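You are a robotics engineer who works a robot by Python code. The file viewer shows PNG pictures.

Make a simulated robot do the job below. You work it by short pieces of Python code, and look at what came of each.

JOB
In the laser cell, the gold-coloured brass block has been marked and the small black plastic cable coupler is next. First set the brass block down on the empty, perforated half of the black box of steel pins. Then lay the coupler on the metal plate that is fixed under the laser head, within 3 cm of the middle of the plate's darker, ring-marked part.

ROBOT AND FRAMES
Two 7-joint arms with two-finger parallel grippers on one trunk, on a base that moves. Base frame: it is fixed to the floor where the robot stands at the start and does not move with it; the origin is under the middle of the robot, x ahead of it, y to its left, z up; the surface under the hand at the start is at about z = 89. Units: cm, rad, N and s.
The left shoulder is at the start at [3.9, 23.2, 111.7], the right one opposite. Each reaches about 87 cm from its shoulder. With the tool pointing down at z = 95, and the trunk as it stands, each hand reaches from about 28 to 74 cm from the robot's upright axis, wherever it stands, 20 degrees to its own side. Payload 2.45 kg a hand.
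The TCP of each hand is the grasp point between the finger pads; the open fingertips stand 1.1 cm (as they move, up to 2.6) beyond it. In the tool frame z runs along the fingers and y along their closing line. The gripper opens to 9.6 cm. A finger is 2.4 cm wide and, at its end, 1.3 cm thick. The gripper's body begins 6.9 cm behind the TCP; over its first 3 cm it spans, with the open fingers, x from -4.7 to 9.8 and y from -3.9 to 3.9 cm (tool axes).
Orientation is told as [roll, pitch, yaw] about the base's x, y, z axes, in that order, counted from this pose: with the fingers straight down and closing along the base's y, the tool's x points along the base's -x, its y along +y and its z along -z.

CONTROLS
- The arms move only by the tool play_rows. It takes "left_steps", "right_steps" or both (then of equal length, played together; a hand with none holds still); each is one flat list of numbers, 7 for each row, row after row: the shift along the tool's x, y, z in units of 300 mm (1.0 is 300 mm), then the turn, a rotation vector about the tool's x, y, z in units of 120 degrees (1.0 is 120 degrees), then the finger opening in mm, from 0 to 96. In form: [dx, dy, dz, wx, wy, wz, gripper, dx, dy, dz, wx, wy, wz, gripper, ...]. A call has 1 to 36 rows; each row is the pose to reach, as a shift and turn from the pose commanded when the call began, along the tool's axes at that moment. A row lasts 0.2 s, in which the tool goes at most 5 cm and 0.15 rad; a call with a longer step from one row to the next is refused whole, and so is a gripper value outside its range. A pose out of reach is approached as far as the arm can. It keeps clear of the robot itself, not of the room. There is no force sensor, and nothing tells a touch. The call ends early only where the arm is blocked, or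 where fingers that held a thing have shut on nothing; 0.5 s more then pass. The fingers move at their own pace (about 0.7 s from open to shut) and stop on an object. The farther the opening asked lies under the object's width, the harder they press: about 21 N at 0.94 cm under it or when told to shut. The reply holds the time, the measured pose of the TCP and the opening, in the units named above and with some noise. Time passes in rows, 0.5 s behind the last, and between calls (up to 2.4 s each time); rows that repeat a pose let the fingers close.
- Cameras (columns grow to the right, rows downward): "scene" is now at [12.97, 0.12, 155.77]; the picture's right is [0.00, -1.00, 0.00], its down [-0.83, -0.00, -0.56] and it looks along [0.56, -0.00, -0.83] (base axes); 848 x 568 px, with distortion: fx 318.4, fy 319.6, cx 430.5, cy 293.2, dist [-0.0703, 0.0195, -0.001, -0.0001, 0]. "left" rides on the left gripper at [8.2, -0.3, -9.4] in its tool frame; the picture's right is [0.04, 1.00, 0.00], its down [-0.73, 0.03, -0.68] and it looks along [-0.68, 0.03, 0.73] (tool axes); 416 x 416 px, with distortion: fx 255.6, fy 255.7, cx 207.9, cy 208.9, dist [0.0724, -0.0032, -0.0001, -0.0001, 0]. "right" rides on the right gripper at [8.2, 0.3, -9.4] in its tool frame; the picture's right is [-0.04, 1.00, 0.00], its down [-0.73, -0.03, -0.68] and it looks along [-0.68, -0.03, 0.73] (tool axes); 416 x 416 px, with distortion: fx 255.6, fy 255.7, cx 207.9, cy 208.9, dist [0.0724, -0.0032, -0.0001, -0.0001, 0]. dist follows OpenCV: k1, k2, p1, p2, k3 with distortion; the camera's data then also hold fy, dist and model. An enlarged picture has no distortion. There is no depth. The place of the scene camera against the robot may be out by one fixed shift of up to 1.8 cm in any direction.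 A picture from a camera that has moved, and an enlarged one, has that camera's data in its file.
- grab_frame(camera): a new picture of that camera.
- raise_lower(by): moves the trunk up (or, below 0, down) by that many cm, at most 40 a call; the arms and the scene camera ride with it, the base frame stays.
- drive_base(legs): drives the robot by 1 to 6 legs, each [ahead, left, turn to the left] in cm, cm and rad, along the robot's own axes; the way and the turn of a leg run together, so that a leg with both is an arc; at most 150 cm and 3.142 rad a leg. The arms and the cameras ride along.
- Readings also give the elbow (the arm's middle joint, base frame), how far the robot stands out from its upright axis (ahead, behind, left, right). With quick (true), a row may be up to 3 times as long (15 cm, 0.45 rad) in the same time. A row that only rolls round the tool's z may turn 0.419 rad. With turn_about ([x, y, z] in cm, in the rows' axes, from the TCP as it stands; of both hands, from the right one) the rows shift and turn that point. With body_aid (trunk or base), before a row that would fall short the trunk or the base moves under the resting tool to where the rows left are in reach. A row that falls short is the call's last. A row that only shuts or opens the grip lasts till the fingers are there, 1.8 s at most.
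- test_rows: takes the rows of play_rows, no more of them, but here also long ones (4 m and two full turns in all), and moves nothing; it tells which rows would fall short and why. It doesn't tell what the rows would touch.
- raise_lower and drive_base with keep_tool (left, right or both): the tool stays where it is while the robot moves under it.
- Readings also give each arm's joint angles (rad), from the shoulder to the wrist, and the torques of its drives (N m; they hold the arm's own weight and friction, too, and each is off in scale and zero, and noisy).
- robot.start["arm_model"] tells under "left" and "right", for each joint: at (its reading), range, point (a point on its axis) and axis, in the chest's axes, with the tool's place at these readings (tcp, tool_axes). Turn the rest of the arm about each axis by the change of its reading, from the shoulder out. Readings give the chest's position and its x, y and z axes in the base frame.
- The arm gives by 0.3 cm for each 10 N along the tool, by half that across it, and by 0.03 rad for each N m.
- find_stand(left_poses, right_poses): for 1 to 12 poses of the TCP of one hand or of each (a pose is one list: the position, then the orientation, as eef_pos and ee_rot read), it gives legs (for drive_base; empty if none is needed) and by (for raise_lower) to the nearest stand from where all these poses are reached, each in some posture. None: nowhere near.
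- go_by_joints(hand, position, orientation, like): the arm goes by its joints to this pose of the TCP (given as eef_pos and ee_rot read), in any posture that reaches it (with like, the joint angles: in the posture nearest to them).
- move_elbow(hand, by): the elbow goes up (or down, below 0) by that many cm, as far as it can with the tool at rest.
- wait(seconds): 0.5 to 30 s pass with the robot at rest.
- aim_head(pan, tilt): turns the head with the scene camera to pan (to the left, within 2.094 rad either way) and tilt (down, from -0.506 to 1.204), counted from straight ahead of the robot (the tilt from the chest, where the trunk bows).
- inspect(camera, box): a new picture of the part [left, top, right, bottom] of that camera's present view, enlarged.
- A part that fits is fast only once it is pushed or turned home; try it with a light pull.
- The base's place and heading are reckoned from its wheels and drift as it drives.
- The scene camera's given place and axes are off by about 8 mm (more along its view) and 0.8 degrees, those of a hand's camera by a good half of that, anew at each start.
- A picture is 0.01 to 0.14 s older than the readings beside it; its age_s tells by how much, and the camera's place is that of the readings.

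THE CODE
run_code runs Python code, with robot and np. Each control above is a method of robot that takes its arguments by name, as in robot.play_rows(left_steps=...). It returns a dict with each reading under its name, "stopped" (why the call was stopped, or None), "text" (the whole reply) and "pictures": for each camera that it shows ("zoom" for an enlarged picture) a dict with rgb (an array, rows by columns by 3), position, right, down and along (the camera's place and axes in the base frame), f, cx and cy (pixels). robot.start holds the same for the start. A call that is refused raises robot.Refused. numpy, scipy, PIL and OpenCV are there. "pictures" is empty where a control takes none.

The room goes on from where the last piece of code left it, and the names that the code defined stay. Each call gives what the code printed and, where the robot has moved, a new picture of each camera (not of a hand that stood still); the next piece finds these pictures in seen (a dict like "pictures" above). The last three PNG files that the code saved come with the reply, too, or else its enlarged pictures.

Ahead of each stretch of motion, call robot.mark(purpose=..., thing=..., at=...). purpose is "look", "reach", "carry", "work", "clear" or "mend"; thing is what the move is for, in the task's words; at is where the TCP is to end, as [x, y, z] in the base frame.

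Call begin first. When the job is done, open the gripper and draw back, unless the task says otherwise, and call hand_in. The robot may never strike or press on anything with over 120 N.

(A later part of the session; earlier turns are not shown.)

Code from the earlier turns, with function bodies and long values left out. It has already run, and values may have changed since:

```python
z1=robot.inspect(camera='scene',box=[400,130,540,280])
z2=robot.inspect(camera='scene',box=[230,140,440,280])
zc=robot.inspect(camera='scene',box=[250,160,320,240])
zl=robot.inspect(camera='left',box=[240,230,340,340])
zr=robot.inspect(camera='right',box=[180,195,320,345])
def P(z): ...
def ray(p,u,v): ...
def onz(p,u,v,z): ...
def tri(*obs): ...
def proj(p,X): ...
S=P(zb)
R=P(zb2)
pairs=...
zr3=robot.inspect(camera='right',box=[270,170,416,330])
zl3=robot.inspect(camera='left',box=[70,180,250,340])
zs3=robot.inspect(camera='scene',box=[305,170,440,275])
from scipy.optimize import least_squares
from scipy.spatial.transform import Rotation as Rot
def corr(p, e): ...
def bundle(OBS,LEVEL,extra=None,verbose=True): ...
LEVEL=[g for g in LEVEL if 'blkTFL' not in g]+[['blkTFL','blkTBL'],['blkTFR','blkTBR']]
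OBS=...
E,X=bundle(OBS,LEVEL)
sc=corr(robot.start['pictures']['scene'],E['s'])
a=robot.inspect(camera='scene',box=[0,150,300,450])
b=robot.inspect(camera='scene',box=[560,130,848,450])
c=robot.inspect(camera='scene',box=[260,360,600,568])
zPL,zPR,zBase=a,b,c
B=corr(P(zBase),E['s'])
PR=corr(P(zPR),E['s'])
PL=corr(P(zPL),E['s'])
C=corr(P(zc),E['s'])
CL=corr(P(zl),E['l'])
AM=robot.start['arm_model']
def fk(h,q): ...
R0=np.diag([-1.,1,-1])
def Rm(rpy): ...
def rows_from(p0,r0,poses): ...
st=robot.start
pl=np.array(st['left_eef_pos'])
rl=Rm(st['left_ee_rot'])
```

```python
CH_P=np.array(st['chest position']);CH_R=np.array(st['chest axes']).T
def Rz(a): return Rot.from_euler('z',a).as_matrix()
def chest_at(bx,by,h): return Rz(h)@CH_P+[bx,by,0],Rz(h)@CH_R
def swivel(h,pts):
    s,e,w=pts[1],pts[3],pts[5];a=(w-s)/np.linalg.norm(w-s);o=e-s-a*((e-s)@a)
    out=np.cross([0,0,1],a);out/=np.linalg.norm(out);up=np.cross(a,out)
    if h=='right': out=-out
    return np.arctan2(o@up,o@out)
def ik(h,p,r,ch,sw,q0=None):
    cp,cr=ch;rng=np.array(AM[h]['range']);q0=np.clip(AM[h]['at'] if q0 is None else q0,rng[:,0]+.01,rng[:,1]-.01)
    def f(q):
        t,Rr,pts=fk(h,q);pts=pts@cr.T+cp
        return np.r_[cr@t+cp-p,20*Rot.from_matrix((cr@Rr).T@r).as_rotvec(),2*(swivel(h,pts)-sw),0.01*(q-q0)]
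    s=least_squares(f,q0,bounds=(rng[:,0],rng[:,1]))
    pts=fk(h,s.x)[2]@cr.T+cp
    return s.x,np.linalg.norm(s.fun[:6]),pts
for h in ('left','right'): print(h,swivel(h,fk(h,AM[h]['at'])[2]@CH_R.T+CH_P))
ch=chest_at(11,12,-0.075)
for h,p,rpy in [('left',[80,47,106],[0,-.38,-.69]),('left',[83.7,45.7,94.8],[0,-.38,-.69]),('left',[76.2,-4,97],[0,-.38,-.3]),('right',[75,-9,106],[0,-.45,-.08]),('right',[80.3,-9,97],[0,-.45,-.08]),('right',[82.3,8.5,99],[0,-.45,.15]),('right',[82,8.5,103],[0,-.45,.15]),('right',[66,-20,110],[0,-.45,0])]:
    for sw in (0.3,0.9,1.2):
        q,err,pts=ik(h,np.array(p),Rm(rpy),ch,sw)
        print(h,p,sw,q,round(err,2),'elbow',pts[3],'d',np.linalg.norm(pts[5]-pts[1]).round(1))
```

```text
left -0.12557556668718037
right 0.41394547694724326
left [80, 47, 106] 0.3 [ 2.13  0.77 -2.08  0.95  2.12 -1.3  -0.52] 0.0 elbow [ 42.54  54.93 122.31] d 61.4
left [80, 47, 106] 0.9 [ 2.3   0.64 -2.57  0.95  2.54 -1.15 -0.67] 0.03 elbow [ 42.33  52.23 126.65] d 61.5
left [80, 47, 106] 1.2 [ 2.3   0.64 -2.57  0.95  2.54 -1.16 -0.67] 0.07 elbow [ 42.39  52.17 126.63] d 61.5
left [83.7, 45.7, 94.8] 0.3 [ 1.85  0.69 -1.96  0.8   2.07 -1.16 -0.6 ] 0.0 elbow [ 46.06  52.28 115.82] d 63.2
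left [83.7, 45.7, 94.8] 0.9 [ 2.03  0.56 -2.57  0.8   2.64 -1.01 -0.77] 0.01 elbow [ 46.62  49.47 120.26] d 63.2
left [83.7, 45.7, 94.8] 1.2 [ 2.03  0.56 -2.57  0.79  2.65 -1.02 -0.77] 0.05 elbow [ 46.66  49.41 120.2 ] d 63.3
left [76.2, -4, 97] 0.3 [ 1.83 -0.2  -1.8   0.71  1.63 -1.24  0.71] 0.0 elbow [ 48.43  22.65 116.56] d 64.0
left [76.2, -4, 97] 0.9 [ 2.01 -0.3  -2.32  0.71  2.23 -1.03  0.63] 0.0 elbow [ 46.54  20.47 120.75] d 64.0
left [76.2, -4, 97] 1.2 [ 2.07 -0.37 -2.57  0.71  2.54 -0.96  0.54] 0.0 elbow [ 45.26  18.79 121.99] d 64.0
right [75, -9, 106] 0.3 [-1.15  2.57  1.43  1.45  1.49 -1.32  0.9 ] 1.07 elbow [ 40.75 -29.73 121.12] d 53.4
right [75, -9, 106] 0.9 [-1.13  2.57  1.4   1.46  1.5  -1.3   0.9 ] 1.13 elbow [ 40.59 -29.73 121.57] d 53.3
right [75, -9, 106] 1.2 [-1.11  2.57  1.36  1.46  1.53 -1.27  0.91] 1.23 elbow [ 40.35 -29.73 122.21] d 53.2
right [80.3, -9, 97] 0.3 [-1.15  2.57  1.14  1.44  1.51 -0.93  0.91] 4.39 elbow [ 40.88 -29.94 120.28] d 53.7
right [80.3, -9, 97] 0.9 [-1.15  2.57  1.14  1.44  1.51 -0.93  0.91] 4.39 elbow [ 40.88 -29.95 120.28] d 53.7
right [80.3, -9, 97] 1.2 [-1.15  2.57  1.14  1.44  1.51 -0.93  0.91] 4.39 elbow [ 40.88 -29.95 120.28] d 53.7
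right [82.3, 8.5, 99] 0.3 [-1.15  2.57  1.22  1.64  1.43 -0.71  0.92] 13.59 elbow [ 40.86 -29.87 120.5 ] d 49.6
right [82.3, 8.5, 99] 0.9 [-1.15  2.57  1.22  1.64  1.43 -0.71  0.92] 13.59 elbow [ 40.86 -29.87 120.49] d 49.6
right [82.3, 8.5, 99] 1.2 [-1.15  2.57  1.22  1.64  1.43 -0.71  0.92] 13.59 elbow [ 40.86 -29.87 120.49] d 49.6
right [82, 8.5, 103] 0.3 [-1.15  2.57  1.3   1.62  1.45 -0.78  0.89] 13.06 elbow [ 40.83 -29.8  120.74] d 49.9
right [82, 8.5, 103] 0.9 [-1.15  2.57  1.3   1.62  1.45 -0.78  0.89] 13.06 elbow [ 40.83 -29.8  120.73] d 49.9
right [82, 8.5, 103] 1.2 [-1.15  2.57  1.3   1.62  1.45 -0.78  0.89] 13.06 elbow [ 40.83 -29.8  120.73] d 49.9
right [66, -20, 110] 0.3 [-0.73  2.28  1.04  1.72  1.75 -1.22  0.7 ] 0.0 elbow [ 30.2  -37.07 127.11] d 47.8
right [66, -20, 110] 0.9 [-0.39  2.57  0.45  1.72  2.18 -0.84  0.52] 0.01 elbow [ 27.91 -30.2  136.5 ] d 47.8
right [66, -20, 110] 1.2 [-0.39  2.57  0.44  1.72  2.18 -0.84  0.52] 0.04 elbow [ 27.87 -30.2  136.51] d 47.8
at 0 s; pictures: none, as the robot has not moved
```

```python
def segd(p,a,b):
    p,a,b=map(np.array,(p,a,b));t=np.clip((p-a)@(b-a)/((b-a)@(b-a)),0,1);return np.linalg.norm(p-a-t*(b-a))
def V(th): return np.array([[np.sin(th),-(1-np.cos(th))],[1-np.cos(th),np.sin(th)]])/th
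goal=np.array([3.0,13.0]);TH=-0.92
v=np.linalg.solve(V(TH),goal);print('leg',v)
arms={h:fk(h,AM[h]['at'])[2]@CH_R.T+CH_P for h in ('left','right')}
posts={'right':[((31,-41.5),(41.6,-39.7)),((31,-41.5),(30.6,-48))],'left':[((38.6,61.8),(49.3,60.9))]}
nrm=np.array([np.cos(-.075),np.sin(-.075)])
for t in np.linspace(0.001,1,11):
    b=V(TH*t)@v*t;R2=Rz(TH*t)[:2,:2];o=[]
    for h in arms:
        e=R2@arms[h][3][:2]+b;w=R2@arms[h][5][:2]+b
        o+=[min(segd(e,*s) for s in posts[h]),min(segd(e+(w-e)*k,*s) for s in posts[h] for k in np.linspace(0.2,1,9)),min(segd(w,*s) for s in posts[h])]
    wh=min((np.array([40.3,0.46])-(R2@np.array([27.4,s*22.4])+b))@nrm for s in (1,-1))
    print(round(t,1),b,np.array(o),'wheel gap',round(wh,1))
ch=chest_at(*goal,TH);q=None
for p,rpy in [([76,-8.7,108],[0,-.25,-.08]),([80.6,-9,97],[0,-.25,-.08]),([83.5,9,99],[0,-.25,-.08]),([83,9,108],[0,-.25,-.08]),([82,47,106],[0,-.2,-.69]),([84,45.4,94.8],[0,-.2,-.69]),([76.5,-4.2,97],[0,-.2,-.3])]:
    for sw in (-0.1,0.4):
        q,err,pts=ik('left',np.array(p),Rm(rpy),ch,sw,q)
        print(p,sw,q,round(err,2),'elbow',pts[3],'d',np.linalg.norm(pts[5]-pts[1]).round(1))
```

```text
leg [-3.19 13.45]
0.0 [-0.    0.01] [19.58 21.08 35.64  6.89  7.47 25.57] wheel gap 11.2
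0.1 [-0.26  1.37] [18.06 21.04 38.16 10.73  8.76 23.09] wheel gap 12.7
0.2 [-0.39  2.74] [17.8  22.05 40.88 14.76 10.77 20.95] wheel gap 11.1
0.3 [-0.39  4.13] [18.87 23.84 43.8  18.83 12.46 19.21] wheel gap 9.5
0.4 [-0.27  5.5 ] [20.76 25.96 46.9  22.91 13.61 17.72] wheel gap 8.1
0.5 [-0.02  6.86] [22.99 28.37 50.11 26.95 14.47 16.47] wheel gap 6.9
0.6 [0.35 8.19] [25.53 31.05 53.38 30.94 14.94 15.48] wheel gap 5.8
0.7 [0.85 9.48] [28.48 34.12 56.68 34.88 14.93 14.93] wheel gap 4.9
0.8 [ 1.45 10.72] [31.92 37.52 59.99 38.74 15.24 15.24] wheel gap 4.1
0.9 [ 2.17 11.89] [35.68 41.13 63.27 42.53 16.37 16.37] wheel gap 3.6
1.0 [ 3. 13.] [39.65 44.89 66.5  46.24 18.17 18.17] wheel gap 3.2
[76, -8.7, 108] -0.1 [ 1.95  0.84 -1.56  1.11  1.42 -1.74  1.07] 0.0 elbow [ 57.16  18.9  118.83] d 59.4
[76, -8.7, 108] 0.4 [ 2.29  0.75 -2.23  1.11  1.84 -1.47  1.06] 0.0 elbow [ 54.91  19.13 125.75] d 59.4
[80.6, -9, 97] -0.1 [ 1.71  0.82 -1.48  0.96  1.32 -1.56  0.97] 0.0 elbow [ 57.64  17.47 113.22] d 61.3
[80.6, -9, 97] 0.4 [ 2.01  0.76 -2.15  0.96  1.76 -1.32  0.98] 0.0 elbow [ 56.69  16.97 119.34] d 61.3
[83.5, 9, 99] -0.1 [ 1.82  1.25 -1.57  1.26  1.39 -1.57  0.83] 0.0 elbow [ 57.16  32.53 113.86] d 57.0
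[83.5, 9, 99] 0.4 [ 2.46  1.12 -2.57  1.26  1.77 -1.28  0.83] 0.0 elbow [ 55.88  31.71 121.76] d 57.0
[83, 9, 108] -0.1 [ 2.17  1.18 -1.81  1.17  1.47 -1.69  0.79] 0.0 elbow [ 56.76  31.32 118.75] d 58.3
[83, 9, 108] 0.4 [ 2.6   1.04 -2.57  1.17  1.83 -1.44  0.77] 0.01 elbow [ 54.74  31.02 125.22] d 58.4
[82, 47, 106] -0.1 [ 0.95  1.84 -0.69  0.87  1.71 -1.67 -0.64] 0.0 elbow [ 48.11  47.59 118.2 ] d 62.4
[82, 47, 106] 0.4 [ 0.55  1.99 -0.78  0.87  2.16 -1.46 -0.71] 0.0 elbow [ 47.3   46.3  123.52] d 62.4
[84, 45.4, 94.8] -0.1 [ 1.62  1.75 -1.42  0.91  1.62 -1.5  -0.61] 0.0 elbow [ 49.14  47.41 112.26] d 61.9
[84, 45.4, 94.8] 0.4 [ 0.71  1.84 -0.99  0.91  2.08 -1.28 -0.68] 0.0 elbow [ 49.18  46.48 118.02] d 61.9
[76.5, -4.2, 97] -0.1 [ 1.7   1.04 -1.47  1.31  1.4  -1.59  0.88] 0.0 elbow [ 58.27  25.09 112.85] d 56.0
[76.5, -4.2, 97] 0.4 [ 2.21  0.94 -2.31  1.31  1.79 -1.27  0.88] 0.0 elbow [ 56.87  24.37 121.48] d 56.0
at 0 s; pictures: none, as the robot has not moved
```

```python
goal=np.array([2.7,12.0]);TH=-0.8
v=np.linalg.solve(V(TH),goal);print('leg',v)
seq=[([76,-8.7,106],[0,-.3,-.08]),([80.6,-9,97],[0,-.3,-.08]),([79,-8,105],[0,-.3,-.08]),([83,9,105],[0,-.3,-.08]),([83.5,9,99],[0,-.3,-.08]),([81,9,110],[0,-.3,-.08]),([80,38,110],[0,-.25,-.6]),([81.5,47,104],[0,-.25,-.69]),([84,45.4,94.8],[0,-.25,-.69]),([81,45,107],[0,-.25,-.69]),([76.5,0,107],[0,-.25,-.3]),([76.5,-4.2,97],[0,-.25,-.3])]
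poses=[(Rz(-TH)@(np.array(p)-[*goal,0]),Rz(-TH)@Rm(r),60) for p,r in seq]
print(robot.test_rows(left_steps=rows_from(pl,rl,poses))['text'])
ch=chest_at(*goal,TH);q=None
for p,rpy in seq:
    q,err,pts=ik('left',np.array(p),Rm(rpy),ch,-0.1,q)
    print(p,q,round(err,2),'elbow',pts[3],'d',np.linalg.norm(pts[5]-pts[1]).round(1))
```

```text
leg [-2.25 12.43]
every row is in reach
[76, -8.7, 106] [ 1.87  0.68 -1.5   1.05  1.34 -1.68  1.05] 0.0 elbow [ 55.38  18.93 117.69] d 60.2
[80.6, -9, 97] [ 1.7   0.63 -1.47  0.85  1.27 -1.51  0.93] 0.0 elbow [ 55.36  16.66 113.24] d 62.7
[79, -8, 105] [ 1.85  0.66 -1.51  0.91  1.33 -1.63  0.94] 0.0 elbow [ 55.21  17.88 117.35] d 62.0
[83, 9, 105] [ 1.95  1.06 -1.62  1.16  1.4  -1.6   0.79] 0.0 elbow [ 55.52  31.75 117.03] d 58.6
[83.5, 9, 99] [ 1.77  1.09 -1.51  1.19  1.34 -1.52  0.82] 0.0 elbow [ 55.78  32.3  113.8 ] d 58.0
[81, 9, 110] [ 2.1   1.05 -1.7   1.19  1.45 -1.68  0.82] 0.0 elbow [ 54.92  32.1  119.65] d 58.1
[80, 38, 110] [ 2.97  1.52 -2.32  1.13  1.43 -1.85 -0.24] 0.15 elbow [ 48.7   47.06 114.9 ] d 59.0
[81.5, 47, 104] [ 0.64  1.74 -0.38  0.91  1.72 -1.59 -0.61] 0.0 elbow [ 46.54  49.1  116.98] d 62.0
[84, 45.4, 94.8] [ 1.35  1.59 -1.15  0.86  1.65 -1.46 -0.63] 0.0 elbow [ 48.35  47.71 112.22] d 62.5
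[81, 45, 107] [ 0.52  1.77 -0.23  0.95  1.74 -1.63 -0.55] 0.0 elbow [ 46.4   48.86 118.5 ] d 61.5
[76.5, 0, 107] [-1.15  2.21  1.5   1.25  1.51 -1.65  0.8 ] 0.01 elbow [ 55.69  27.83 118.88] d 57.1
[76.5, -4.2, 97] [-1.15  2.29  1.17  1.25  1.63 -1.33  0.87] 0.06 elbow [ 55.83  24.98 118.57] d 57.2
at 0 s; pictures: scene
```

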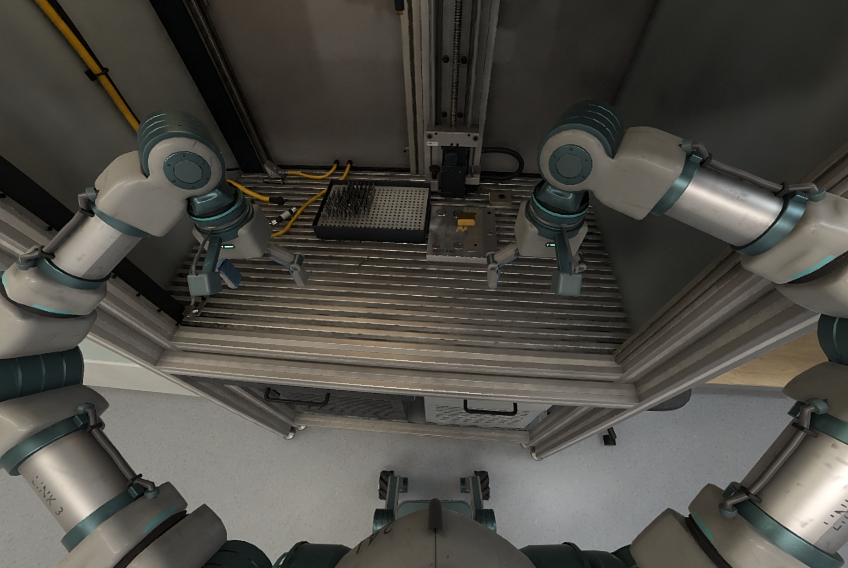

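```python
goal=np.array([2.7,11.5]);TH=-0.70
v=np.linalg.solve(V(TH),goal);print('leg',v)
at=Rz(TH)@pl+[*goal,0]
robot.mark(purpose='reach',thing='gold-coloured brass block',at=[float(x) for x in at])
r=robot.drive_base(legs=[[float(v[0]),float(v[1]),TH]])
print(r['text'])
```

```text
leg [-1.44 11.97]
t: 2.1
left_eef_pos: [52.83, 5.26, 117.43]
left_ee_rot: [-0.002, 0.003, -0.663]
left_grip_width: 9.62
left_joint angles: [2.157, 0.867, -1.431, 1.731, 2.005, -2.012, 0.988]
left_joint torques: [16.68, -2.71, 7.91, -2.05, 0.15, 0.06, -0.05]
left_elbow: [51.63, 33.43, 123.83]
right_eef_pos: [27.91, -25.84, 117.9]
right_ee_rot: [-0.002, 0.004, -0.664]
right_grip_width: 9.61
right_joint angles: [-0.625, 2.552, 1.236, 1.703, 2.278, -1.665, 1.026]
right_joint torques: [12.85, 0.31, 7.95, -2.66, 0.08, -0.09, 0.04]
right_elbow: [-2.99, -34.78, 133.86]
trunk travel left (down, up): [-28.5, 28.1]
robot x, y, heading: [2.69, 11.75, -0.66]
stands out: [48.8, 29.4, 55.0, 47.2]
chest position: [4.68, 10.29, 111.69]
chest axes: [[0.784, -0.6137, -0.0932], [0.6163, 0.7875, -0.002], [0.0747, -0.0559, 0.9956]]
head pan, tilt: [0.0, 0.977]
at 2 s; pictures: scene, right, left
```

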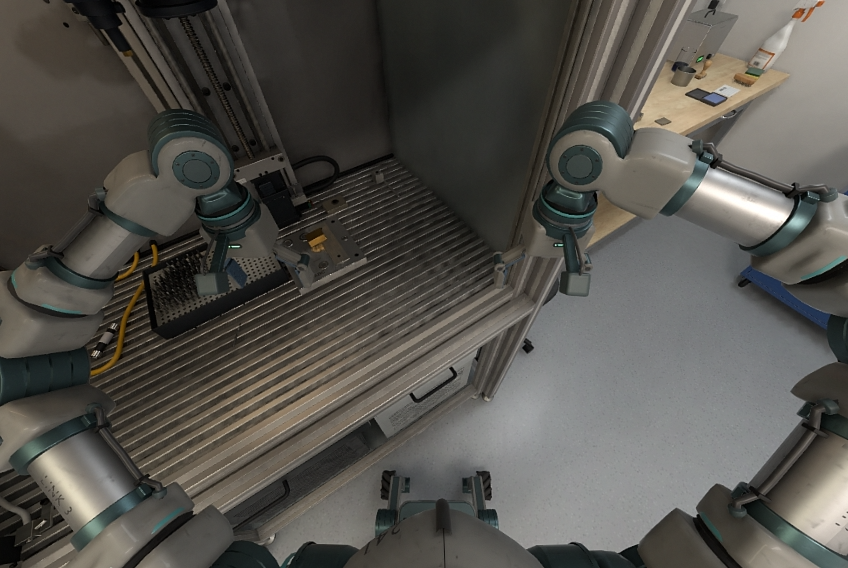

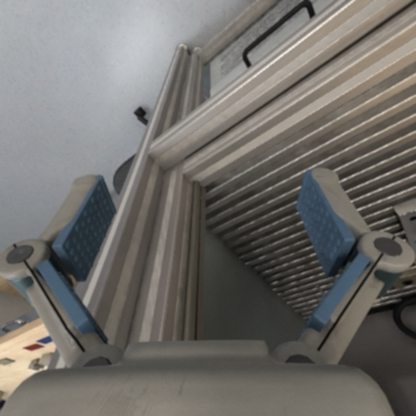

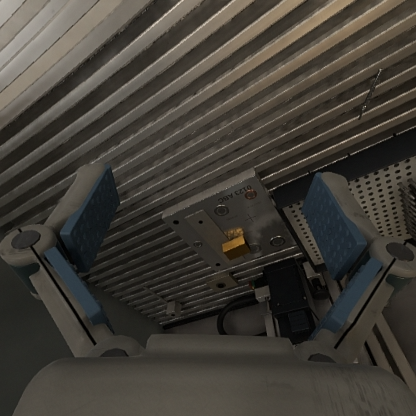

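```python
st1=r;seen1=dict(seen)
a1=robot.inspect(camera='left',box=[155,160,305,290])
a2=robot.inspect(camera='scene',box=[40,0,300,150])
a3=robot.inspect(camera='scene',box=[270,205,380,300])
for k in ['cross','copper','ringFR','ringBL','blkTFL','blkTFR']:
    print(k,proj(corr(P(a1),E['l']),X[k]),proj(corr(P(a3),E['s']),X[k]))
s1=corr(seen1['scene'],E['s'])
for uv in [(175,15),(215,5),(130,55),(160,0),(220,0)]:
    o,d=ray(s1,*uv);print(uv,[o+d*(x-o[0])/d[0] for x in (70,80,90,100)])
```

```text
cross [252.81 190.25] [301.79 330.21]
copper [252.99 125.05] [290.44 428.77]
ringFR [172.62 169.61] [417.03 358.12]
ringBL [327.95 254.55] [195.39 227.92]
blkTFL [235.13 260.65] [325.4  220.22]
blkTFR [176.99 286.35] [419.41 173.88]
(175, 15) [array([ 70.  ,  -1.52, 145.55]), array([ 80.  ,  -2.45, 143.71]), array([ 90.  ,  -3.38, 141.86]), array([100.  ,  -4.31, 140.02])]
(215, 5) [array([ 70.  ,  -6.28, 145.77]), array([ 80.  ,  -8.06, 143.96]), array([ 90.  ,  -9.84, 142.15]), array([100.  , -11.62, 140.34])]
(130, 55) [array([ 70.  ,   5.12, 142.95]), array([ 80.  ,   5.37, 140.64]), array([ 90.  ,   5.62, 138.33]), array([100.  ,   5.88, 136.02])]
(160, 0) [array([ 70.  ,  -0.83, 146.95]), array([ 80.  ,  -1.63, 145.36]), array([ 90.  ,  -2.44, 143.76]), array([100.  ,  -3.25, 142.17])]
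(220, 0) [array([ 70.  ,  -7.08, 146.12]), array([ 80.  ,  -9.  , 144.38]), array([ 90.  , -10.92, 142.63]), array([100.  , -12.85, 140.89])]
at 2 s; pictures: 029_zoom.png, 030_zoom.png, 031_zoom.png
```

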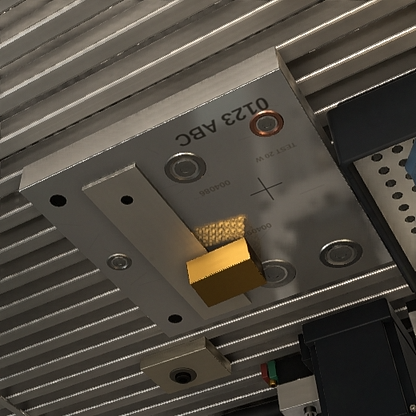

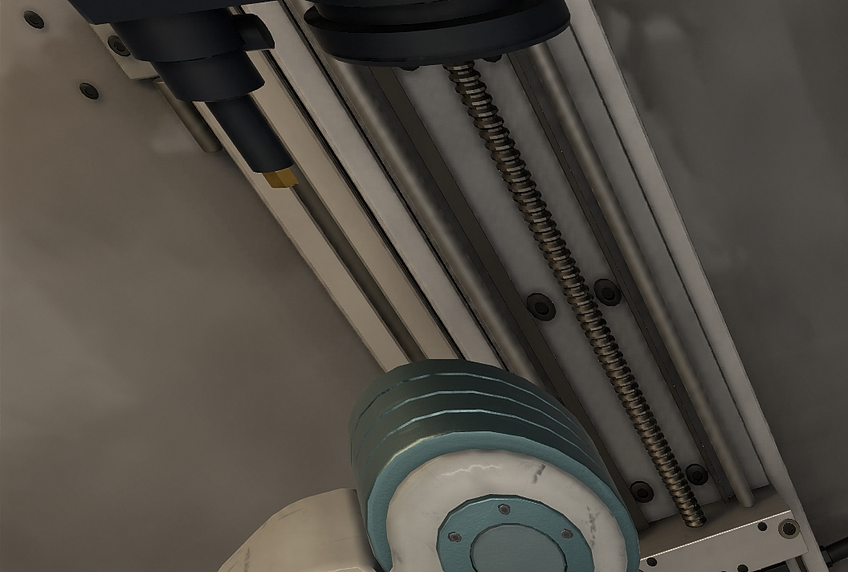

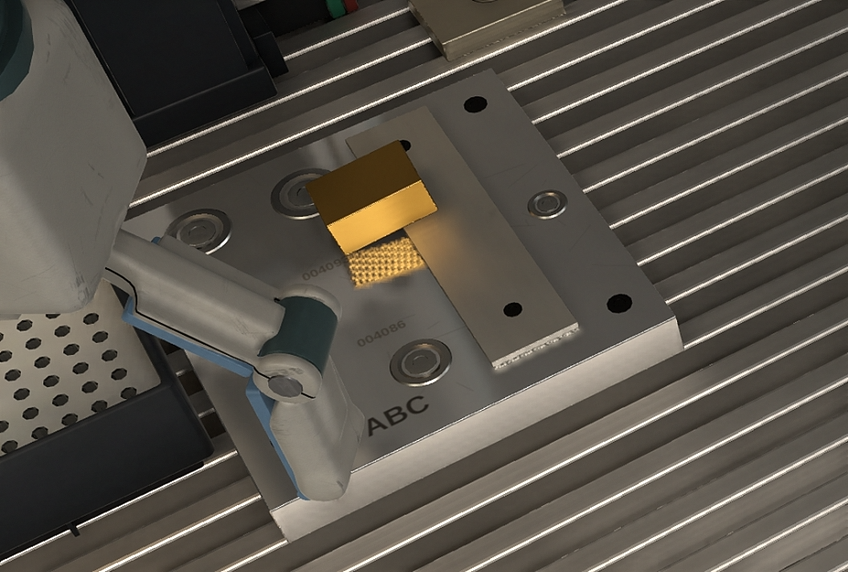

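```python
OBS0=list(OBS)
A1,A3=P(a1),P(a3)
OBS1=[(n,'l',A1,*uv) for n,uv in {'cross':(265,188),'copper':(266,124),'ringFR':(185,168),'ringBL':(340,253),'ringR':(119,262),'holeBR':(175,318),'holeFR':(58,200),'striphole':(126,200),'plateFL':(280,69),'plateFR':(19,192),'stripFL':(135,166),'stripFR':(82,190),'blkTFL':(250,258),'blkTFR':(191,284),'blkTBL':(266,283),'blkTBR':(209,306),'blkBFL':(245,236),'blkBFR':(187,261),'clamp':(181,377)}.items()]
OBS1+=[(n,'s',A3,*uv) for n,uv in {'ringFR':(420,362),'ringBL':(199,231),'ringR':(547,203),'holeBR':(475,104),'holeFR':(619,303),'striphole':(512,310),'plateFL':(271,511),'plateFR':(677,316),'plateBR':(489,70),'stripFL':(492,362),'stripFR':(577,321),'blkTFL':(327,224),'blkTFR':(421,180),'blkTBL':(306,183),'blkTBR':(398,140),'blkBFL':(345,255),'blkBFR':(438,211)}.items()]
LEVEL[0]+=['holeFR','plateFR']
def drift(p,d):
    q=dict(p);Rr=Rz(d[2]);q['position']=Rr@p['position']+[d[0],d[1],0]
    for k in ('right','down','along'): q[k]=Rr@p[k]
    return q
def bundle2(show=None):
    allo=[(o,0) for o in OBS0]+[(o,1) for o in OBS1]
    names=list(dict.fromkeys(o[0] for o,_ in allo));cams=['s','l','r'];X0=[]
    for n in names:
        o=[o for o,_ in allo if o[0]==n][0];X0.append(X[n] if n in X else onz(o[2],o[3],o[4],93))
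    x0=np.r_[np.zeros(21),np.ravel(X0)]
    def un(x): return {c:x[6*i:6*i+6] for i,c in enumerate(cams)},x[18:21],{n:x[21+3*i:24+3*i] for i,n in enumerate(names)}
    def f(x):
        E,D,X=un(x);r=[];cache={}
        for (n,c,p,u,v),k in allo:
            if id(p) not in cache:
                q=corr(p,E[c]);cache[id(p)]=q if k else drift(q,D)
            r+=list((proj(cache[id(p)],X[n])-[u,v])/max(1.2,p['f']*0.002))
        for g in LEVEL:
            z=np.array([X[n][2] for n in g]);r+=list((z-z.mean())/0.07)
        r+=list(E['s']/np.array([1,1,1.2,.01,.01,.01]))+list(D/np.array([1,1,.03]))
        for c in 'lr': r+=list(E[c]/np.array([.3,.3,.4,.006,.006,.006]))
        return np.array(r)
    s=least_squares(f,x0,loss='soft_l1',x_scale='jac',max_nfev=60)
    E_,D_,X_=un(s.x);sE,sD,sX=un(np.sqrt(np.diag(np.linalg.inv(s.jac.T@s.jac))))
    print('cost',s.cost,'drift',D_[:2],round(D_[2],4))
    for c in cams: print(c,E_[c][:3],(E_[c][3:]*1000).round(1))
    for n in names:
        if show is None or any(n.startswith(k) for k in show): print(n,X_[n],sX[n])
    return E_,D_,X_
E,D,X=bundle2()
```

```text
cost 28.646033470754432 drift [ 0.27 -0.55] 0.0066
s [-1.49 -1.07 -0.29] [13.6  0.5  8.3]
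l [-0.05  0.04  0.32] [ 3.3  5.6 -0.6]
r [-0.06 -0.13 -0.38] [0.9 3.4 0.4]
cross [78.18 -2.9  92.72] [0.83 0.36 0.72]
copper [73.34 -0.13 92.73] [0.75 0.35 0.72]
ringFR [73.54 -6.22 92.71] [0.75 0.35 0.72]
ringBL [87.11 -1.71 92.71] [0.99 0.39 0.72]
ringR [ 78.58 -15.41  92.7 ] [0.85 0.42 0.72]
holeBR [ 86.77 -15.98  92.7 ] [1.   0.44 0.72]
striphole [ 73.42 -10.84  93.05] [0.75 0.37 0.7 ]
plateFL [70.26  2.41 92.69] [0.69 0.35 0.72]
plateBL [89.94  1.13 92.72] [1.05 0.42 0.72]
plateBR [ 88.38 -17.82  92.7 ] [1.04 0.47 0.72]
blkTFL [81.42 -6.26 94.9 ] [0.89 0.37 0.7 ]
blkTFR [ 81.15 -10.9   95.15] [0.89 0.39 0.7 ]
blkTBL [84.43 -6.65 94.91] [0.95 0.38 0.7 ]
blkTBR [ 84.09 -11.22  95.16] [0.95 0.4  0.7 ]
blkBFL [81.38 -6.37 92.83] [0.92 0.38 0.76]
blkBFR [ 81.04 -11.04  93.08] [0.91 0.4  0.75]
stripFL [71.26 -8.6  93.04] [0.71 0.36 0.69]
stripFR [ 70.98 -12.72  93.03] [0.71 0.38 0.69]
pinA [70.37 17.31 92.04] [0.72 0.48 0.72]
pinB [65.66 20.84 92.03] [0.66 0.5  0.72]
gl1 [110.21  28.51  94.4 ] [1.68 0.85 0.89]
gl2 [111.2   33.38  94.45] [1.69 0.94 0.89]
boxTFL [76.83 32.61 97.48] [0.99 0.69 0.79]
boxTBL [96.37 31.39 97.47] [1.37 0.78 0.79]
boxBFL [74.93 32.27 94.08] [1.16 0.69 1.  ]
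boxTBR [94.35  1.14 97.45] [1.31 0.47 0.79]
cpA [87.53 42.03 93.35] [1.73 1.03 1.22]
cpB [82.12 46.55 93.35] [1.57 1.14 1.22]
screw [107.23  53.21  94.97] [2.1  1.43 1.12]
hdScrL [ 95.37  -2.06 100.98] [1.31 0.44 0.73]
hdScrR [ 95.03  -7.41 100.95] [1.34 0.43 0.74]
hdBL [95.74 -1.84 91.22] [1.5  0.45 0.99]
hdBR [94.33 -9.08 91.84] [1.53 0.44 1.02]
knob [99.32  0.2  99.21] [1.46 0.47 0.79]
clamp [ 95.65 -21.18  91.76] [1.31 0.55 0.86]
holeFR [ 71.03 -14.84  92.71] [0.72 0.41 0.72]
plateFR [ 68.9  -16.47  92.7 ] [0.69 0.42 0.72]
at 2 s; pictures: none, as the robot has not moved
```

```python
from scipy.spatial.transform import Slerp
CMD={'p':np.array(r['left_eef_pos']),'r':Rm(r['left_ee_rot']),'g':96.}
def plan(wps,vmax=4.0,wmax=0.12,blend=3.0,nmin=3):
    # wps: (pos, rotmat, grip); corners are rounded, speed eases in and out
    Ps=[CMD['p']]+[np.array(w[0],float) for w in wps];Rs=[CMD['r']]+[w[1] for w in wps];Gs=[CMD['g']]+[w[2] for w in wps]
    L=[max(np.linalg.norm(Ps[i+1]-Ps[i]),Rot.from_matrix(Rs[i].T@Rs[i+1]).magnitude()*vmax/wmax,1e-3) for i in range(len(wps))]
    cs=np.r_[0,np.cumsum(L)];sl=Slerp(cs,Rot.from_matrix(Rs));Ps=np.array(Ps)
    n=max(nmin,int(np.ceil(cs[-1]/vmax/0.75)));out=[]
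    for k in range(1,n+1):
        t=k/n;a=0.25
        s=(t*t/(2*a) if t<a else (1-a)-(1-t)**2/(2*a) if t>1-a else t-a/2)/(1-a)*cs[-1];s=min(s,cs[-1])
        w=min(blend,s,cs[-1]-s);ss=np.clip(np.linspace(s-w,s+w,15),0,cs[-1])
        p=np.array([np.interp(ss,cs,Ps[:,j]).mean() for j in range(3)])
        out.append((p,sl(ss).mean().as_matrix(),float(np.interp(s,cs,Gs))))
    return out
def play(poses,**kw):
    rows=rows_from(CMD['p'],CMD['r'],poses)
    t=robot.test_rows(left_steps=rows)['text']
    if 'every row is in reach' not in t: print('NOT PLAYED',t);return None
    res=robot.play_rows(left_steps=rows,**kw)
    CMD.update(p=poses[-1][0],r=poses[-1][1],g=poses[-1][2])
    print('rows',len(poses),'stopped',res['stopped'],'cmd',CMD['p'],Rot.from_matrix(CMD['r']@R0).as_euler('xyz').round(3).tolist())
    for k in ('t','left_eef_pos','left_ee_rot','left_grip_width','left_joint angles','left_joint torques','left_elbow','chest position','robot x, y, heading'): print(k,res[k])
    return res
robot.mark(purpose='reach',thing='gold-coloured brass block',at=[77.6,-8.3,104.6])
RB=Rm([0,-0.45,-0.09])
r2=play(plan([([74.5,-7.5,108],RB,75),([77.6,-8.3,104.6],RB,75)]))
b1=robot.inspect(camera='left',box=[90,30,390,330])
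```

```text
rows 11 stopped None cmd [ 77.6  -8.3 104.6] [-0.0, -0.45, -0.09]
t 5.4
left_eef_pos [77.51, -8.38, 105.07]
left_ee_rot [0.0, -0.45, -0.091]
left_grip_width 7.64
left_joint angles [1.972, 0.51, -1.805, 1.011, 1.449, -1.424, 1.066]
left_joint torques [23.22, -1.03, 8.07, -1.95, -0.53, 0.27, -0.06]
left_elbow [52.59, 20.13, 120.88]
chest position [4.56, 10.16, 111.61]
robot x, y, heading [2.69, 11.75, -0.66]
at 5 s; pictures: scene, left, 034_zoom.png
```

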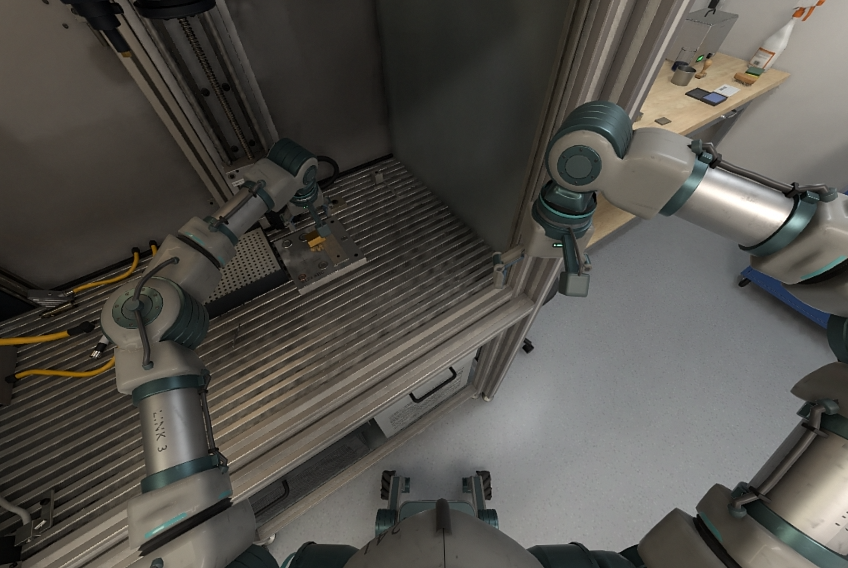

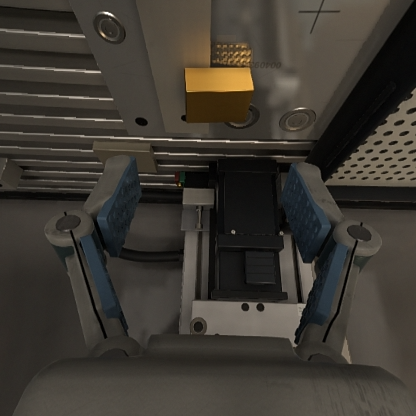

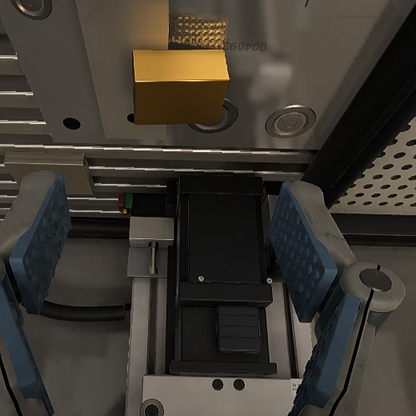

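```python
seen2=dict(seen)
b2=robot.inspect(camera='left',box=[165,0,345,150])
b3=robot.inspect(camera='left',box=[80,0,260,170])
b4=robot.inspect(camera='scene',box=[265,185,365,275])
print(P(b2)['position'],P(b1)['position'],seen2['left']['position'],r2['pictures'].get('left',{}).get('position'))
print(b4['text'])
```

```text
[ 66.16  -7.66 109.86] [ 66.16  -7.66 109.86] [ 66.16  -7.66 109.86] None
6.20 times; it has an f, cx and cy of its own
at 5 s; pictures: 036_zoom.png, 037_zoom.png, 038_zoom.png
```

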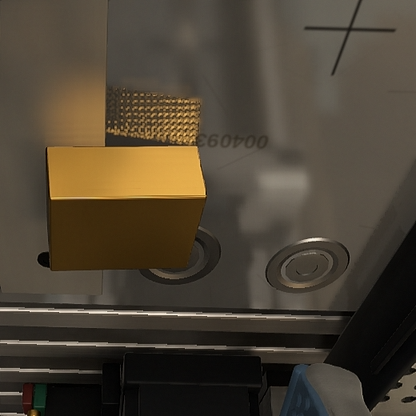

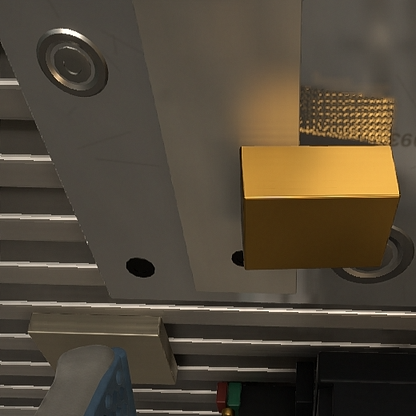

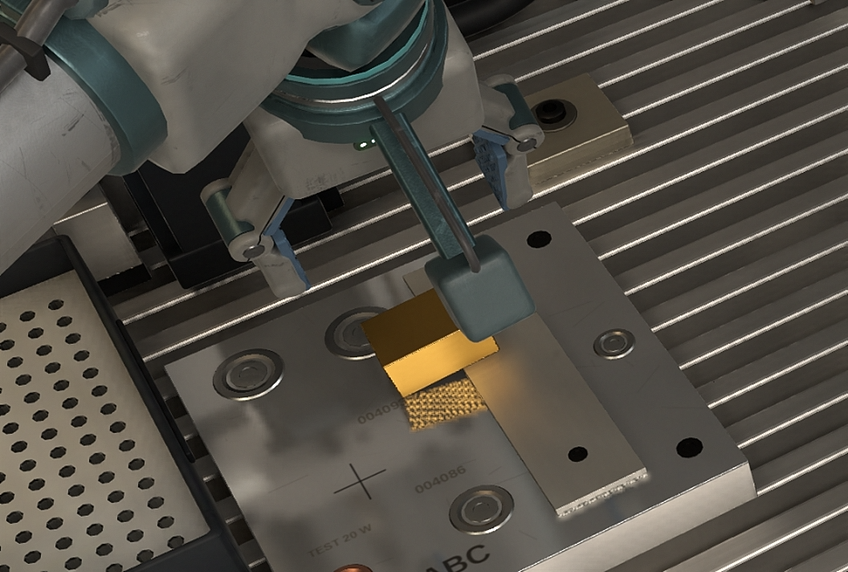

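```python
B1,B2,B3,B4=P(b1),P(b2),P(b3),P(b4)
OBS1+=[(n,'l',B2,*uv) for n,uv in {'cross':(350,29),'ringBL':(308,265),'blkTFL':(206,197),'blkTFR':(50,198),'blkTBL':(190,269),'blkTBR':(51,270),'blkBFL':(198,146),'blkBFR':(48,147)}.items()]
OBS1+=[(n,'l',B3,*uv) for n,uv in {'ringR':(72,62),'holeBR':(140,267),'plateBR':(111,299)}.items()]
OBS1+=[(n,'l',B1,*uv) for n,uv in {'hdScrL':(269,280),'hdScrR':(201,279)}.items()]
OBS1+=[(n,'s',B4,*uv) for n,uv in {'cross':(360,481),'plateBL':(165,365),'clamp':(552,110)}.items()]
E,D,X=bundle2()
for n in ['cross','ringBL','ringR','holeBR','blkTFL','blkTFR','blkBFL','blkBFR']:
    print(n,tri(*[o[2:] for o in OBS1 if o[0]==n and o[1]=='l']))
```

```text
cost 36.68762608499054 drift [ 0.09 -0.62] 0.0061
s [-1.32 -1.48  0.56] [7.  0.7 7.3]
l [-0.74 -0.08  0.19] [4.6 0.3 0.2]
r [ 0.07 -0.13 -0.46] [ 3.3  7.2 -0.9]
cross [76.29 -3.06 93.96] [0.23 0.29 0.34]
copper [71.62 -0.38 93.97] [0.24 0.29 0.35]
ringFR [71.82 -6.27 93.96] [0.25 0.29 0.35]
ringBL [84.76 -1.89 93.98] [0.27 0.29 0.34]
ringR [ 76.6  -15.12  93.95] [0.27 0.32 0.35]
holeBR [ 84.47 -15.65  93.95] [0.32 0.32 0.35]
striphole [ 71.74 -10.73  94.23] [0.3  0.3  0.38]
plateFL [68.68  2.07 93.93] [0.23 0.29 0.35]
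plateBL [87.47  0.75 93.98] [0.34 0.32 0.35]
plateBR [ 86.3  -17.43  93.95] [0.35 0.33 0.35]
blkTFL [79.35 -6.35 96.09] [0.28 0.3  0.36]
blkTFR [ 79.01 -10.76  96.32] [0.31 0.3  0.38]
blkTBL [82.25 -6.6  96.14] [0.3  0.3  0.36]
blkTBR [ 81.94 -11.11  96.33] [0.35 0.31 0.38]
blkBFL [79.48 -6.48 93.95] [0.28 0.3  0.38]
blkBFR [ 79.03 -10.92  94.3 ] [0.32 0.31 0.4 ]
stripFL [69.67 -8.57 94.22] [0.29 0.3  0.38]
stripFR [ 69.39 -12.55  94.21] [0.3  0.3  0.38]
pinA [68.82 16.52 93.22] [0.31 0.36 0.39]
pinB [64.28 19.95 93.21] [0.3  0.37 0.39]
gl1 [106.74  27.14  95.7 ] [0.76 0.46 0.49]
gl2 [107.69  31.81  95.75] [0.77 0.49 0.49]
boxTFL [74.96 31.26 98.55] [0.57 0.41 0.51]
boxTBL [93.7  30.   98.54] [0.76 0.43 0.51]
boxBFL [73.06 30.91 95.34] [0.83 0.42 0.76]
boxTBR [91.8   0.85 98.52] [0.75 0.37 0.51]
cpA [84.98 40.15 94.74] [1.39 0.63 1.01]
cpB [79.81 44.5  94.74] [1.26 0.73 1.01]
screw [103.73  50.74  96.3 ] [1.46 0.84 0.82]
hdScrL [ 93.06  -2.19 101.76] [0.54 0.32 0.36]
hdScrR [ 92.64  -7.34 101.79] [0.6  0.31 0.37]
hdBL [93.05 -2.02 92.55] [0.9  0.34 0.66]
hdBR [91.69 -8.99 93.16] [0.97 0.33 0.71]
knob [ 96.61  -0.04 100.19] [0.83 0.35 0.51]
clamp [ 92.81 -20.62  93.16] [0.56 0.39 0.48]
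holeFR [ 69.38 -14.56  93.96] [0.28 0.33 0.35]
plateFR [ 67.33 -16.13  93.95] [0.28 0.33 0.35]
cross (array([76.14, -2.4 , 94.67]), [0.2, 0.2])
ringBL (array([84.65, -1.22, 94.6 ]), [0.27, 0.27])
ringR (array([ 75.7 , -13.62,  95.68]), [0.19, 0.19])
holeBR (array([ 84.45, -14.84,  94.49]), [0.26, 0.26])
blkTFL (array([79.41, -5.6 , 96.52]), [0.24, 0.24])
blkTFR (array([78.82, -9.9 , 97.05]), [0.28, 0.28])
blkBFL (array([79.34, -5.73, 94.61]), [0.24, 0.24])
blkBFR (array([ 78.69, -10.02,  95.19]), [0.22, 0.22])
at 5 s; pictures: none, as the robot has not moved
```

```python
f1=robot.inspect(camera='left',box=[30,135,170,275])
f2=robot.inspect(camera='left',box=[255,140,395,280])
f3=robot.inspect(camera='left',box=[70,300,350,400])
TL=dict(seen2['left']);TL.update(position=np.array([8.2,-.3,-9.4]))
Rt=Rm(r2['left_ee_rot'])
def intool(p,res):
    q=dict(p);Rt=Rm(res['left_ee_rot']);q['position']=Rt.T@(p['position']-res['left_eef_pos'])
    for k in ('right','down','along'): q[k]=Rt.T@p[k]
    return q
for pic,res in ((robot.start['pictures']['left'],robot.start),(seen1['left'],st1),(seen2['left'],r2)):
    q=intool(pic,res);print(q['position'],[np.round(q[k],4).tolist() for k in ('right','down','along')])
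```

```text
[ 8.13 -0.37 -9.31] [[0.0407, 0.9991, 0.0006], [-0.7327, 0.0302, -0.6799], [-0.6793, 0.0273, 0.7333]]
[ 8.12 -0.33 -9.47] [[0.0417, 0.9991, -0.0026], [-0.7339, 0.0289, -0.6787], [-0.6781, 0.0303, 0.7344]]
[ 8.15 -0.31 -9.26] [[0.0399, 0.9993, 0.0002], [-0.7351, 0.0295, -0.6773], [-0.6768, 0.027, 0.7356]]
at 5 s; pictures: 039_zoom.png, 040_zoom.png, 041_zoom.png
```

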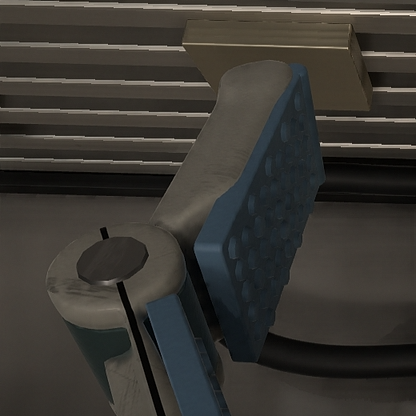

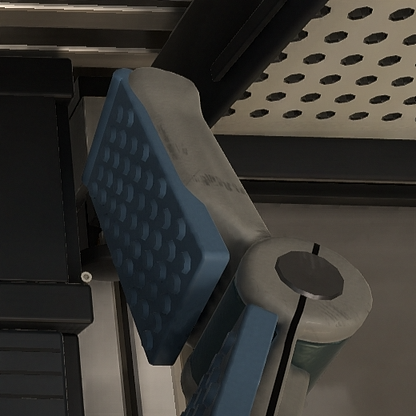

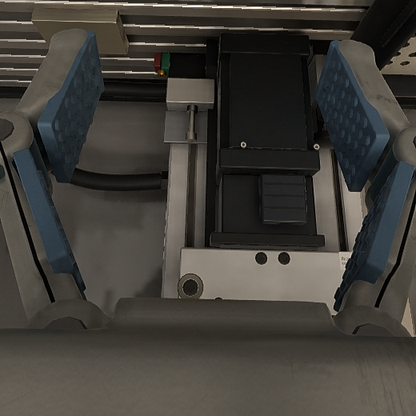

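```python
def toolcam(p):
    q=dict(p);M=np.array([[0.0408,0.9992,-0.0006],[-0.7339,0.0295,-0.6786],[-0.6781,0.0282,0.7344]]).T
    U,_,Vt=np.linalg.svd(M);M=U@Vt
    q['position']=np.array([8.16,-.33,-9.37]);q['right'],q['down'],q['along']=M.T;return q
F1,F2=toolcam(P(f1)),toolcam(P(f2))
FP={'tipnear':((305,68),(114,73)),'tipfar':((326,178),(83,177)),'basefar':((256,361),(149,364)),'basenear':((221,245),(203,254))}
def ony(p,u,v,y):
    o,d=ray(p,u,v);return o+d*(y-o[1])/d[1]
def fing(e,w=3.8):
    return {k:(ony(corr(F1,e),*a,-w),ony(corr(F2,e),*b,w)) for k,(a,b) in FP.items()}
for e in (np.zeros(6),E['l']):
    for k,v_ in fing(e).items(): print(k,*v_)
    print()
def fres(e):
    F=fing(e);r=[]
    for k,(a,b) in F.items(): r+=[(a[0]-b[0])/.1,(a[2]-b[2])/.1]
    m={k:(a+b)/2 for k,(a,b) in F.items()}
    r+=[(m['tipnear'][0]+m['tipfar'][0])/2/.15,(m['basenear'][0]+m['basefar'][0])/2/.15,(m['tipnear'][2]-m['tipfar'][2])/.15,(m['basenear'][2]-m['basefar'][2])/.15]
    return r
s=least_squares(lambda e:np.r_[fres(e),e/np.array([.3,.3,.4,.006,.006,.006])],np.zeros(6),x_scale='jac');print(s.x[:3],s.x[3:]*1000,s.cost)
for k,v_ in fing(s.x).items(): print(k,*v_)
```

```text
tipnear [ 0.92 -3.8   2.18] [1.72 3.8  0.81]
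tipfar [-1.66 -3.8   2.3 ] [-0.4   3.8   0.78]
basefar [-1.   -3.8  -2.63] [-0.22  3.8  -3.28]
basenear [ 1.31 -3.8  -2.58] [ 1.92  3.8  -3.28]

tipnear [ 2.39 -3.8  -0.04] [0.52 3.8  2.85]
tipfar [ 0.36 -3.8   0.07] [-1.97  3.8   2.83]
basefar [ 0.86 -3.8  -3.83] [-1.78  3.8  -1.95]
basenear [ 2.68 -3.8  -3.79] [ 0.74  3.8  -1.97]

[-0.1   0.19  0.31] [ 0.68 -9.95 -5.6 ] 5.208951318131836
tipnear [ 1.05 -3.8   1.49] [1.   3.8  1.52]
tipfar [-1.34 -3.8   1.58] [-1.24  3.8   1.5 ]
basefar [-0.86 -3.8  -2.92] [-0.95  3.8  -2.86]
basenear [ 1.31 -3.8  -2.86] [ 1.29  3.8  -2.87]
at 5 s; pictures: none, as the robot has not moved
```

```python
def gkey(c,p): return (c,)+tuple(np.round(p['position'],2))
def bundle3(show=None):
    allo=[(o,0) for o in OBS0]+[(o,1) for o in OBS1]
    names=list(dict.fromkeys(o[0] for o,_ in allo));cams=['s','l','r'];X0=[]
    gs=list(dict.fromkeys(gkey(o[1],o[2]) for o,_ in allo));ng=len(gs)
    for n in names:
        o=[o for o,_ in allo if o[0]==n][0];X0.append(X[n] if n in X else onz(o[2],o[3],o[4],94))
    n0=21+6*ng;x0=np.r_[np.zeros(n0),np.ravel(X0)]
    def un(x): return {c:x[6*i:6*i+6] for i,c in enumerate(cams)},x[18:21],{g:x[21+6*i:27+6*i] for i,g in enumerate(gs)},{n:x[n0+3*i:n0+3+3*i] for i,n in enumerate(names)}
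    def f(x):
        E,D,G,X=un(x);r=[];cache={}
        for (n,c,p,u,v),k in allo:
            if id(p) not in cache:
                q=corr(p,E[c]+G[gkey(c,p)]);cache[id(p)]=q if k else drift(q,D)
            r+=list((proj(cache[id(p)],X[n])-[u,v])/max(1.2,p['f']*0.001))
        for g in LEVEL:
            z=np.array([X[n][2] for n in g]);r+=list((z-z.mean())/0.07)
        r+=list(E['s']/np.array([1,1,1.2,.01,.01,.01]))+list(D/np.array([1,1,.03]))
        for c in 'lr': r+=list(E[c]/np.array([.3,.3,.4,.006,.006,.006]))
        for g in gs: r+=list(G[g]/np.array([.12,.12,.12,.003,.003,.003]))
        r+=fres(E['l'])
        return np.array(r)
    s=least_squares(f,x0,loss='soft_l1',f_scale=2,x_scale='jac',max_nfev=40)
    E_,D_,G_,X_=un(s.x);sE,sD,sG,sX=un(np.sqrt(np.diag(np.linalg.inv(s.jac.T@s.jac))))
    print('cost',s.cost,'drift',D_[:2],round(D_[2],4))
    for c in cams: print(c,E_[c][:3],(E_[c][3:]*1000).round(1))
    for g in gs: print(g[0],np.array(g[1:]),G_[g][:3],(G_[g][3:]*1000).round(1))
    for n in names:
        if show is None or any(n.startswith(k) for k in show): print(n,X_[n],sX[n])
    return E_,D_,G_,X_
E,D,G,X=bundle3()
def cal(c,p): return corr(p,E[c]+G.get(gkey(c,p),0))
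```

```text
cost 45.761089374227055 drift [ 0.31 -0.01] 0.0047
s [-0.83 -1.23  0.92] [11.1 -7.   3.8]
l [-0.15  0.12  0.35] [ 7.  -5.8 -4.5]
r [ 0.23  0.01 -0.12] [ 2.1  0.6 -4.9]
s [ 12.97   0.12 155.77] [0.09 0.02 0.05] [0.1 4.3 0. ]
r [ 34.81 -13.68 127.37] [ 0.03  0.   -0.01] [ 0.5  0.1 -1.2]
l [ 35.34  25.33 126.91] [ 0.05 -0.    0.  ] [2.  1.9 1.7]
l [ 46.26  10.   126.92] [-0.03 -0.03 -0.06] [-0.6  0.3  0.1]
s [ 13.09   3.89 155.76] [-0.06 -0.01 -0.02] [ 0.8 -2.2  0. ]
l [ 66.16  -7.66 109.86] [-0.09 -0.03  0.01] [ 0.4 -0.1 -0.3]
s [ 12.95   3.68 155.81] [-0.04 -0.02 -0.01] [ 0.  -2.1  0.3]
cross [76.4  -2.78 94.12] [0.22 0.12 0.34]
copper [71.72 -0.14 94.15] [0.21 0.12 0.34]
ringFR [71.95 -5.97 94.14] [0.21 0.13 0.34]
ringBL [84.81 -1.64 94.14] [0.27 0.14 0.34]
ringR [ 76.71 -14.75  94.15] [0.24 0.16 0.34]
holeBR [ 84.54 -15.29  94.14] [0.3  0.17 0.35]
striphole [ 71.78 -10.37  94.53] [0.24 0.14 0.35]
plateFL [68.83  2.28 94.05] [0.2  0.12 0.34]
plateBL [87.5   1.03 94.15] [0.31 0.15 0.35]
plateBR [ 86.32 -17.04  94.12] [0.32 0.18 0.34]
blkTFL [79.43 -6.02 96.26] [0.25 0.13 0.34]
blkTFR [ 79.05 -10.39  96.56] [0.27 0.14 0.35]
blkTBL [82.26 -6.31 96.32] [0.28 0.13 0.34]
blkTBR [ 81.91 -10.73  96.57] [0.29 0.14 0.35]
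blkBFL [79.49 -6.16 94.19] [0.26 0.13 0.36]
blkBFR [ 79.06 -10.56  94.55] [0.27 0.14 0.36]
stripFL [69.73 -8.25 94.5 ] [0.22 0.13 0.35]
stripFR [ 69.47 -12.2   94.5 ] [0.23 0.15 0.35]
pinA [69.9  17.27 92.36] [0.27 0.2  0.39]
pinB [65.26 20.76 92.33] [0.25 0.21 0.39]
gl1 [108.49  28.08  94.74] [0.68 0.37 0.48]
gl2 [108.99  32.64  94.8 ] [0.7  0.42 0.48]
boxTFL [75.87 32.31 97.85] [0.38 0.3  0.41]
boxTBL [95.   30.88 97.82] [0.52 0.33 0.41]
boxBFL [75.53 32.23 93.31] [0.53 0.33 0.57]
boxTBR [93.12  1.38 97.83] [0.49 0.17 0.41]
cpA [86.93 41.57 93.37] [0.69 0.45 0.6 ]
cpB [81.63 46.03 93.36] [0.64 0.5  0.6 ]
screw [105.8   52.24  95.1 ] [1.03 0.68 0.65]
hdScrL [ 93.29  -1.87 101.72] [0.42 0.16 0.35]
hdScrR [ 92.82  -7.01 101.8 ] [0.44 0.16 0.35]
hdBL [93.61 -1.68 92.33] [0.63 0.18 0.52]
hdBR [92.12 -8.67 93.08] [0.66 0.17 0.54]
knob [ 97.11   0.29 100.03] [0.59 0.19 0.43]
clamp [ 92.76 -20.17  93.44] [0.48 0.23 0.43]
holeFR [ 69.57 -14.27  94.13] [0.22 0.17 0.34]
plateFR [ 67.5  -15.86  94.12] [0.22 0.17 0.34]
at 5 s; pictures: none, as the robot has not moved
```

```python
def sync(res): CMD.update(p=np.array(res['left_eef_pos'],float))
sync(r2);CMD['p']+=[0,-0.06,0]
RG=Rot.from_euler('ZXY',[-0.09,-0.06,-0.45]).as_matrix()@R0
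pg=[80.1,-8.28,97.05]
robot.mark(purpose='reach',thing='gold-coloured brass block',at=pg)
r3=play(plan([([79.6,-8.2,99.5],RG,66),(pg,RG,62)],vmax=2.0,blend=1.5))
c1=robot.inspect(camera='left',box=[100,80,320,260])
c2=robot.inspect(camera='scene',box=[275,205,355,275])
```

```text
rows 6 stopped None cmd [80.1  -8.28 97.05] [-0.067, -0.449, -0.061]
t 7.0
left_eef_pos [79.88, -8.21, 97.12]
left_ee_rot [-0.063, -0.454, -0.065]
left_grip_width 6.29
left_joint angles [1.845, 0.541, -1.826, 0.995, 1.419, -1.244, 1.086]
left_joint torques [21.72, -0.25, 6.68, -1.34, -0.04, 0.2, -0.08]
left_elbow [53.5, 20.74, 116.72]
chest position [4.53, 10.17, 111.6]
robot x, y, heading [2.69, 11.75, -0.66]
at 7 s; pictures: scene, left, 044_zoom.png, 045_zoom.png
```

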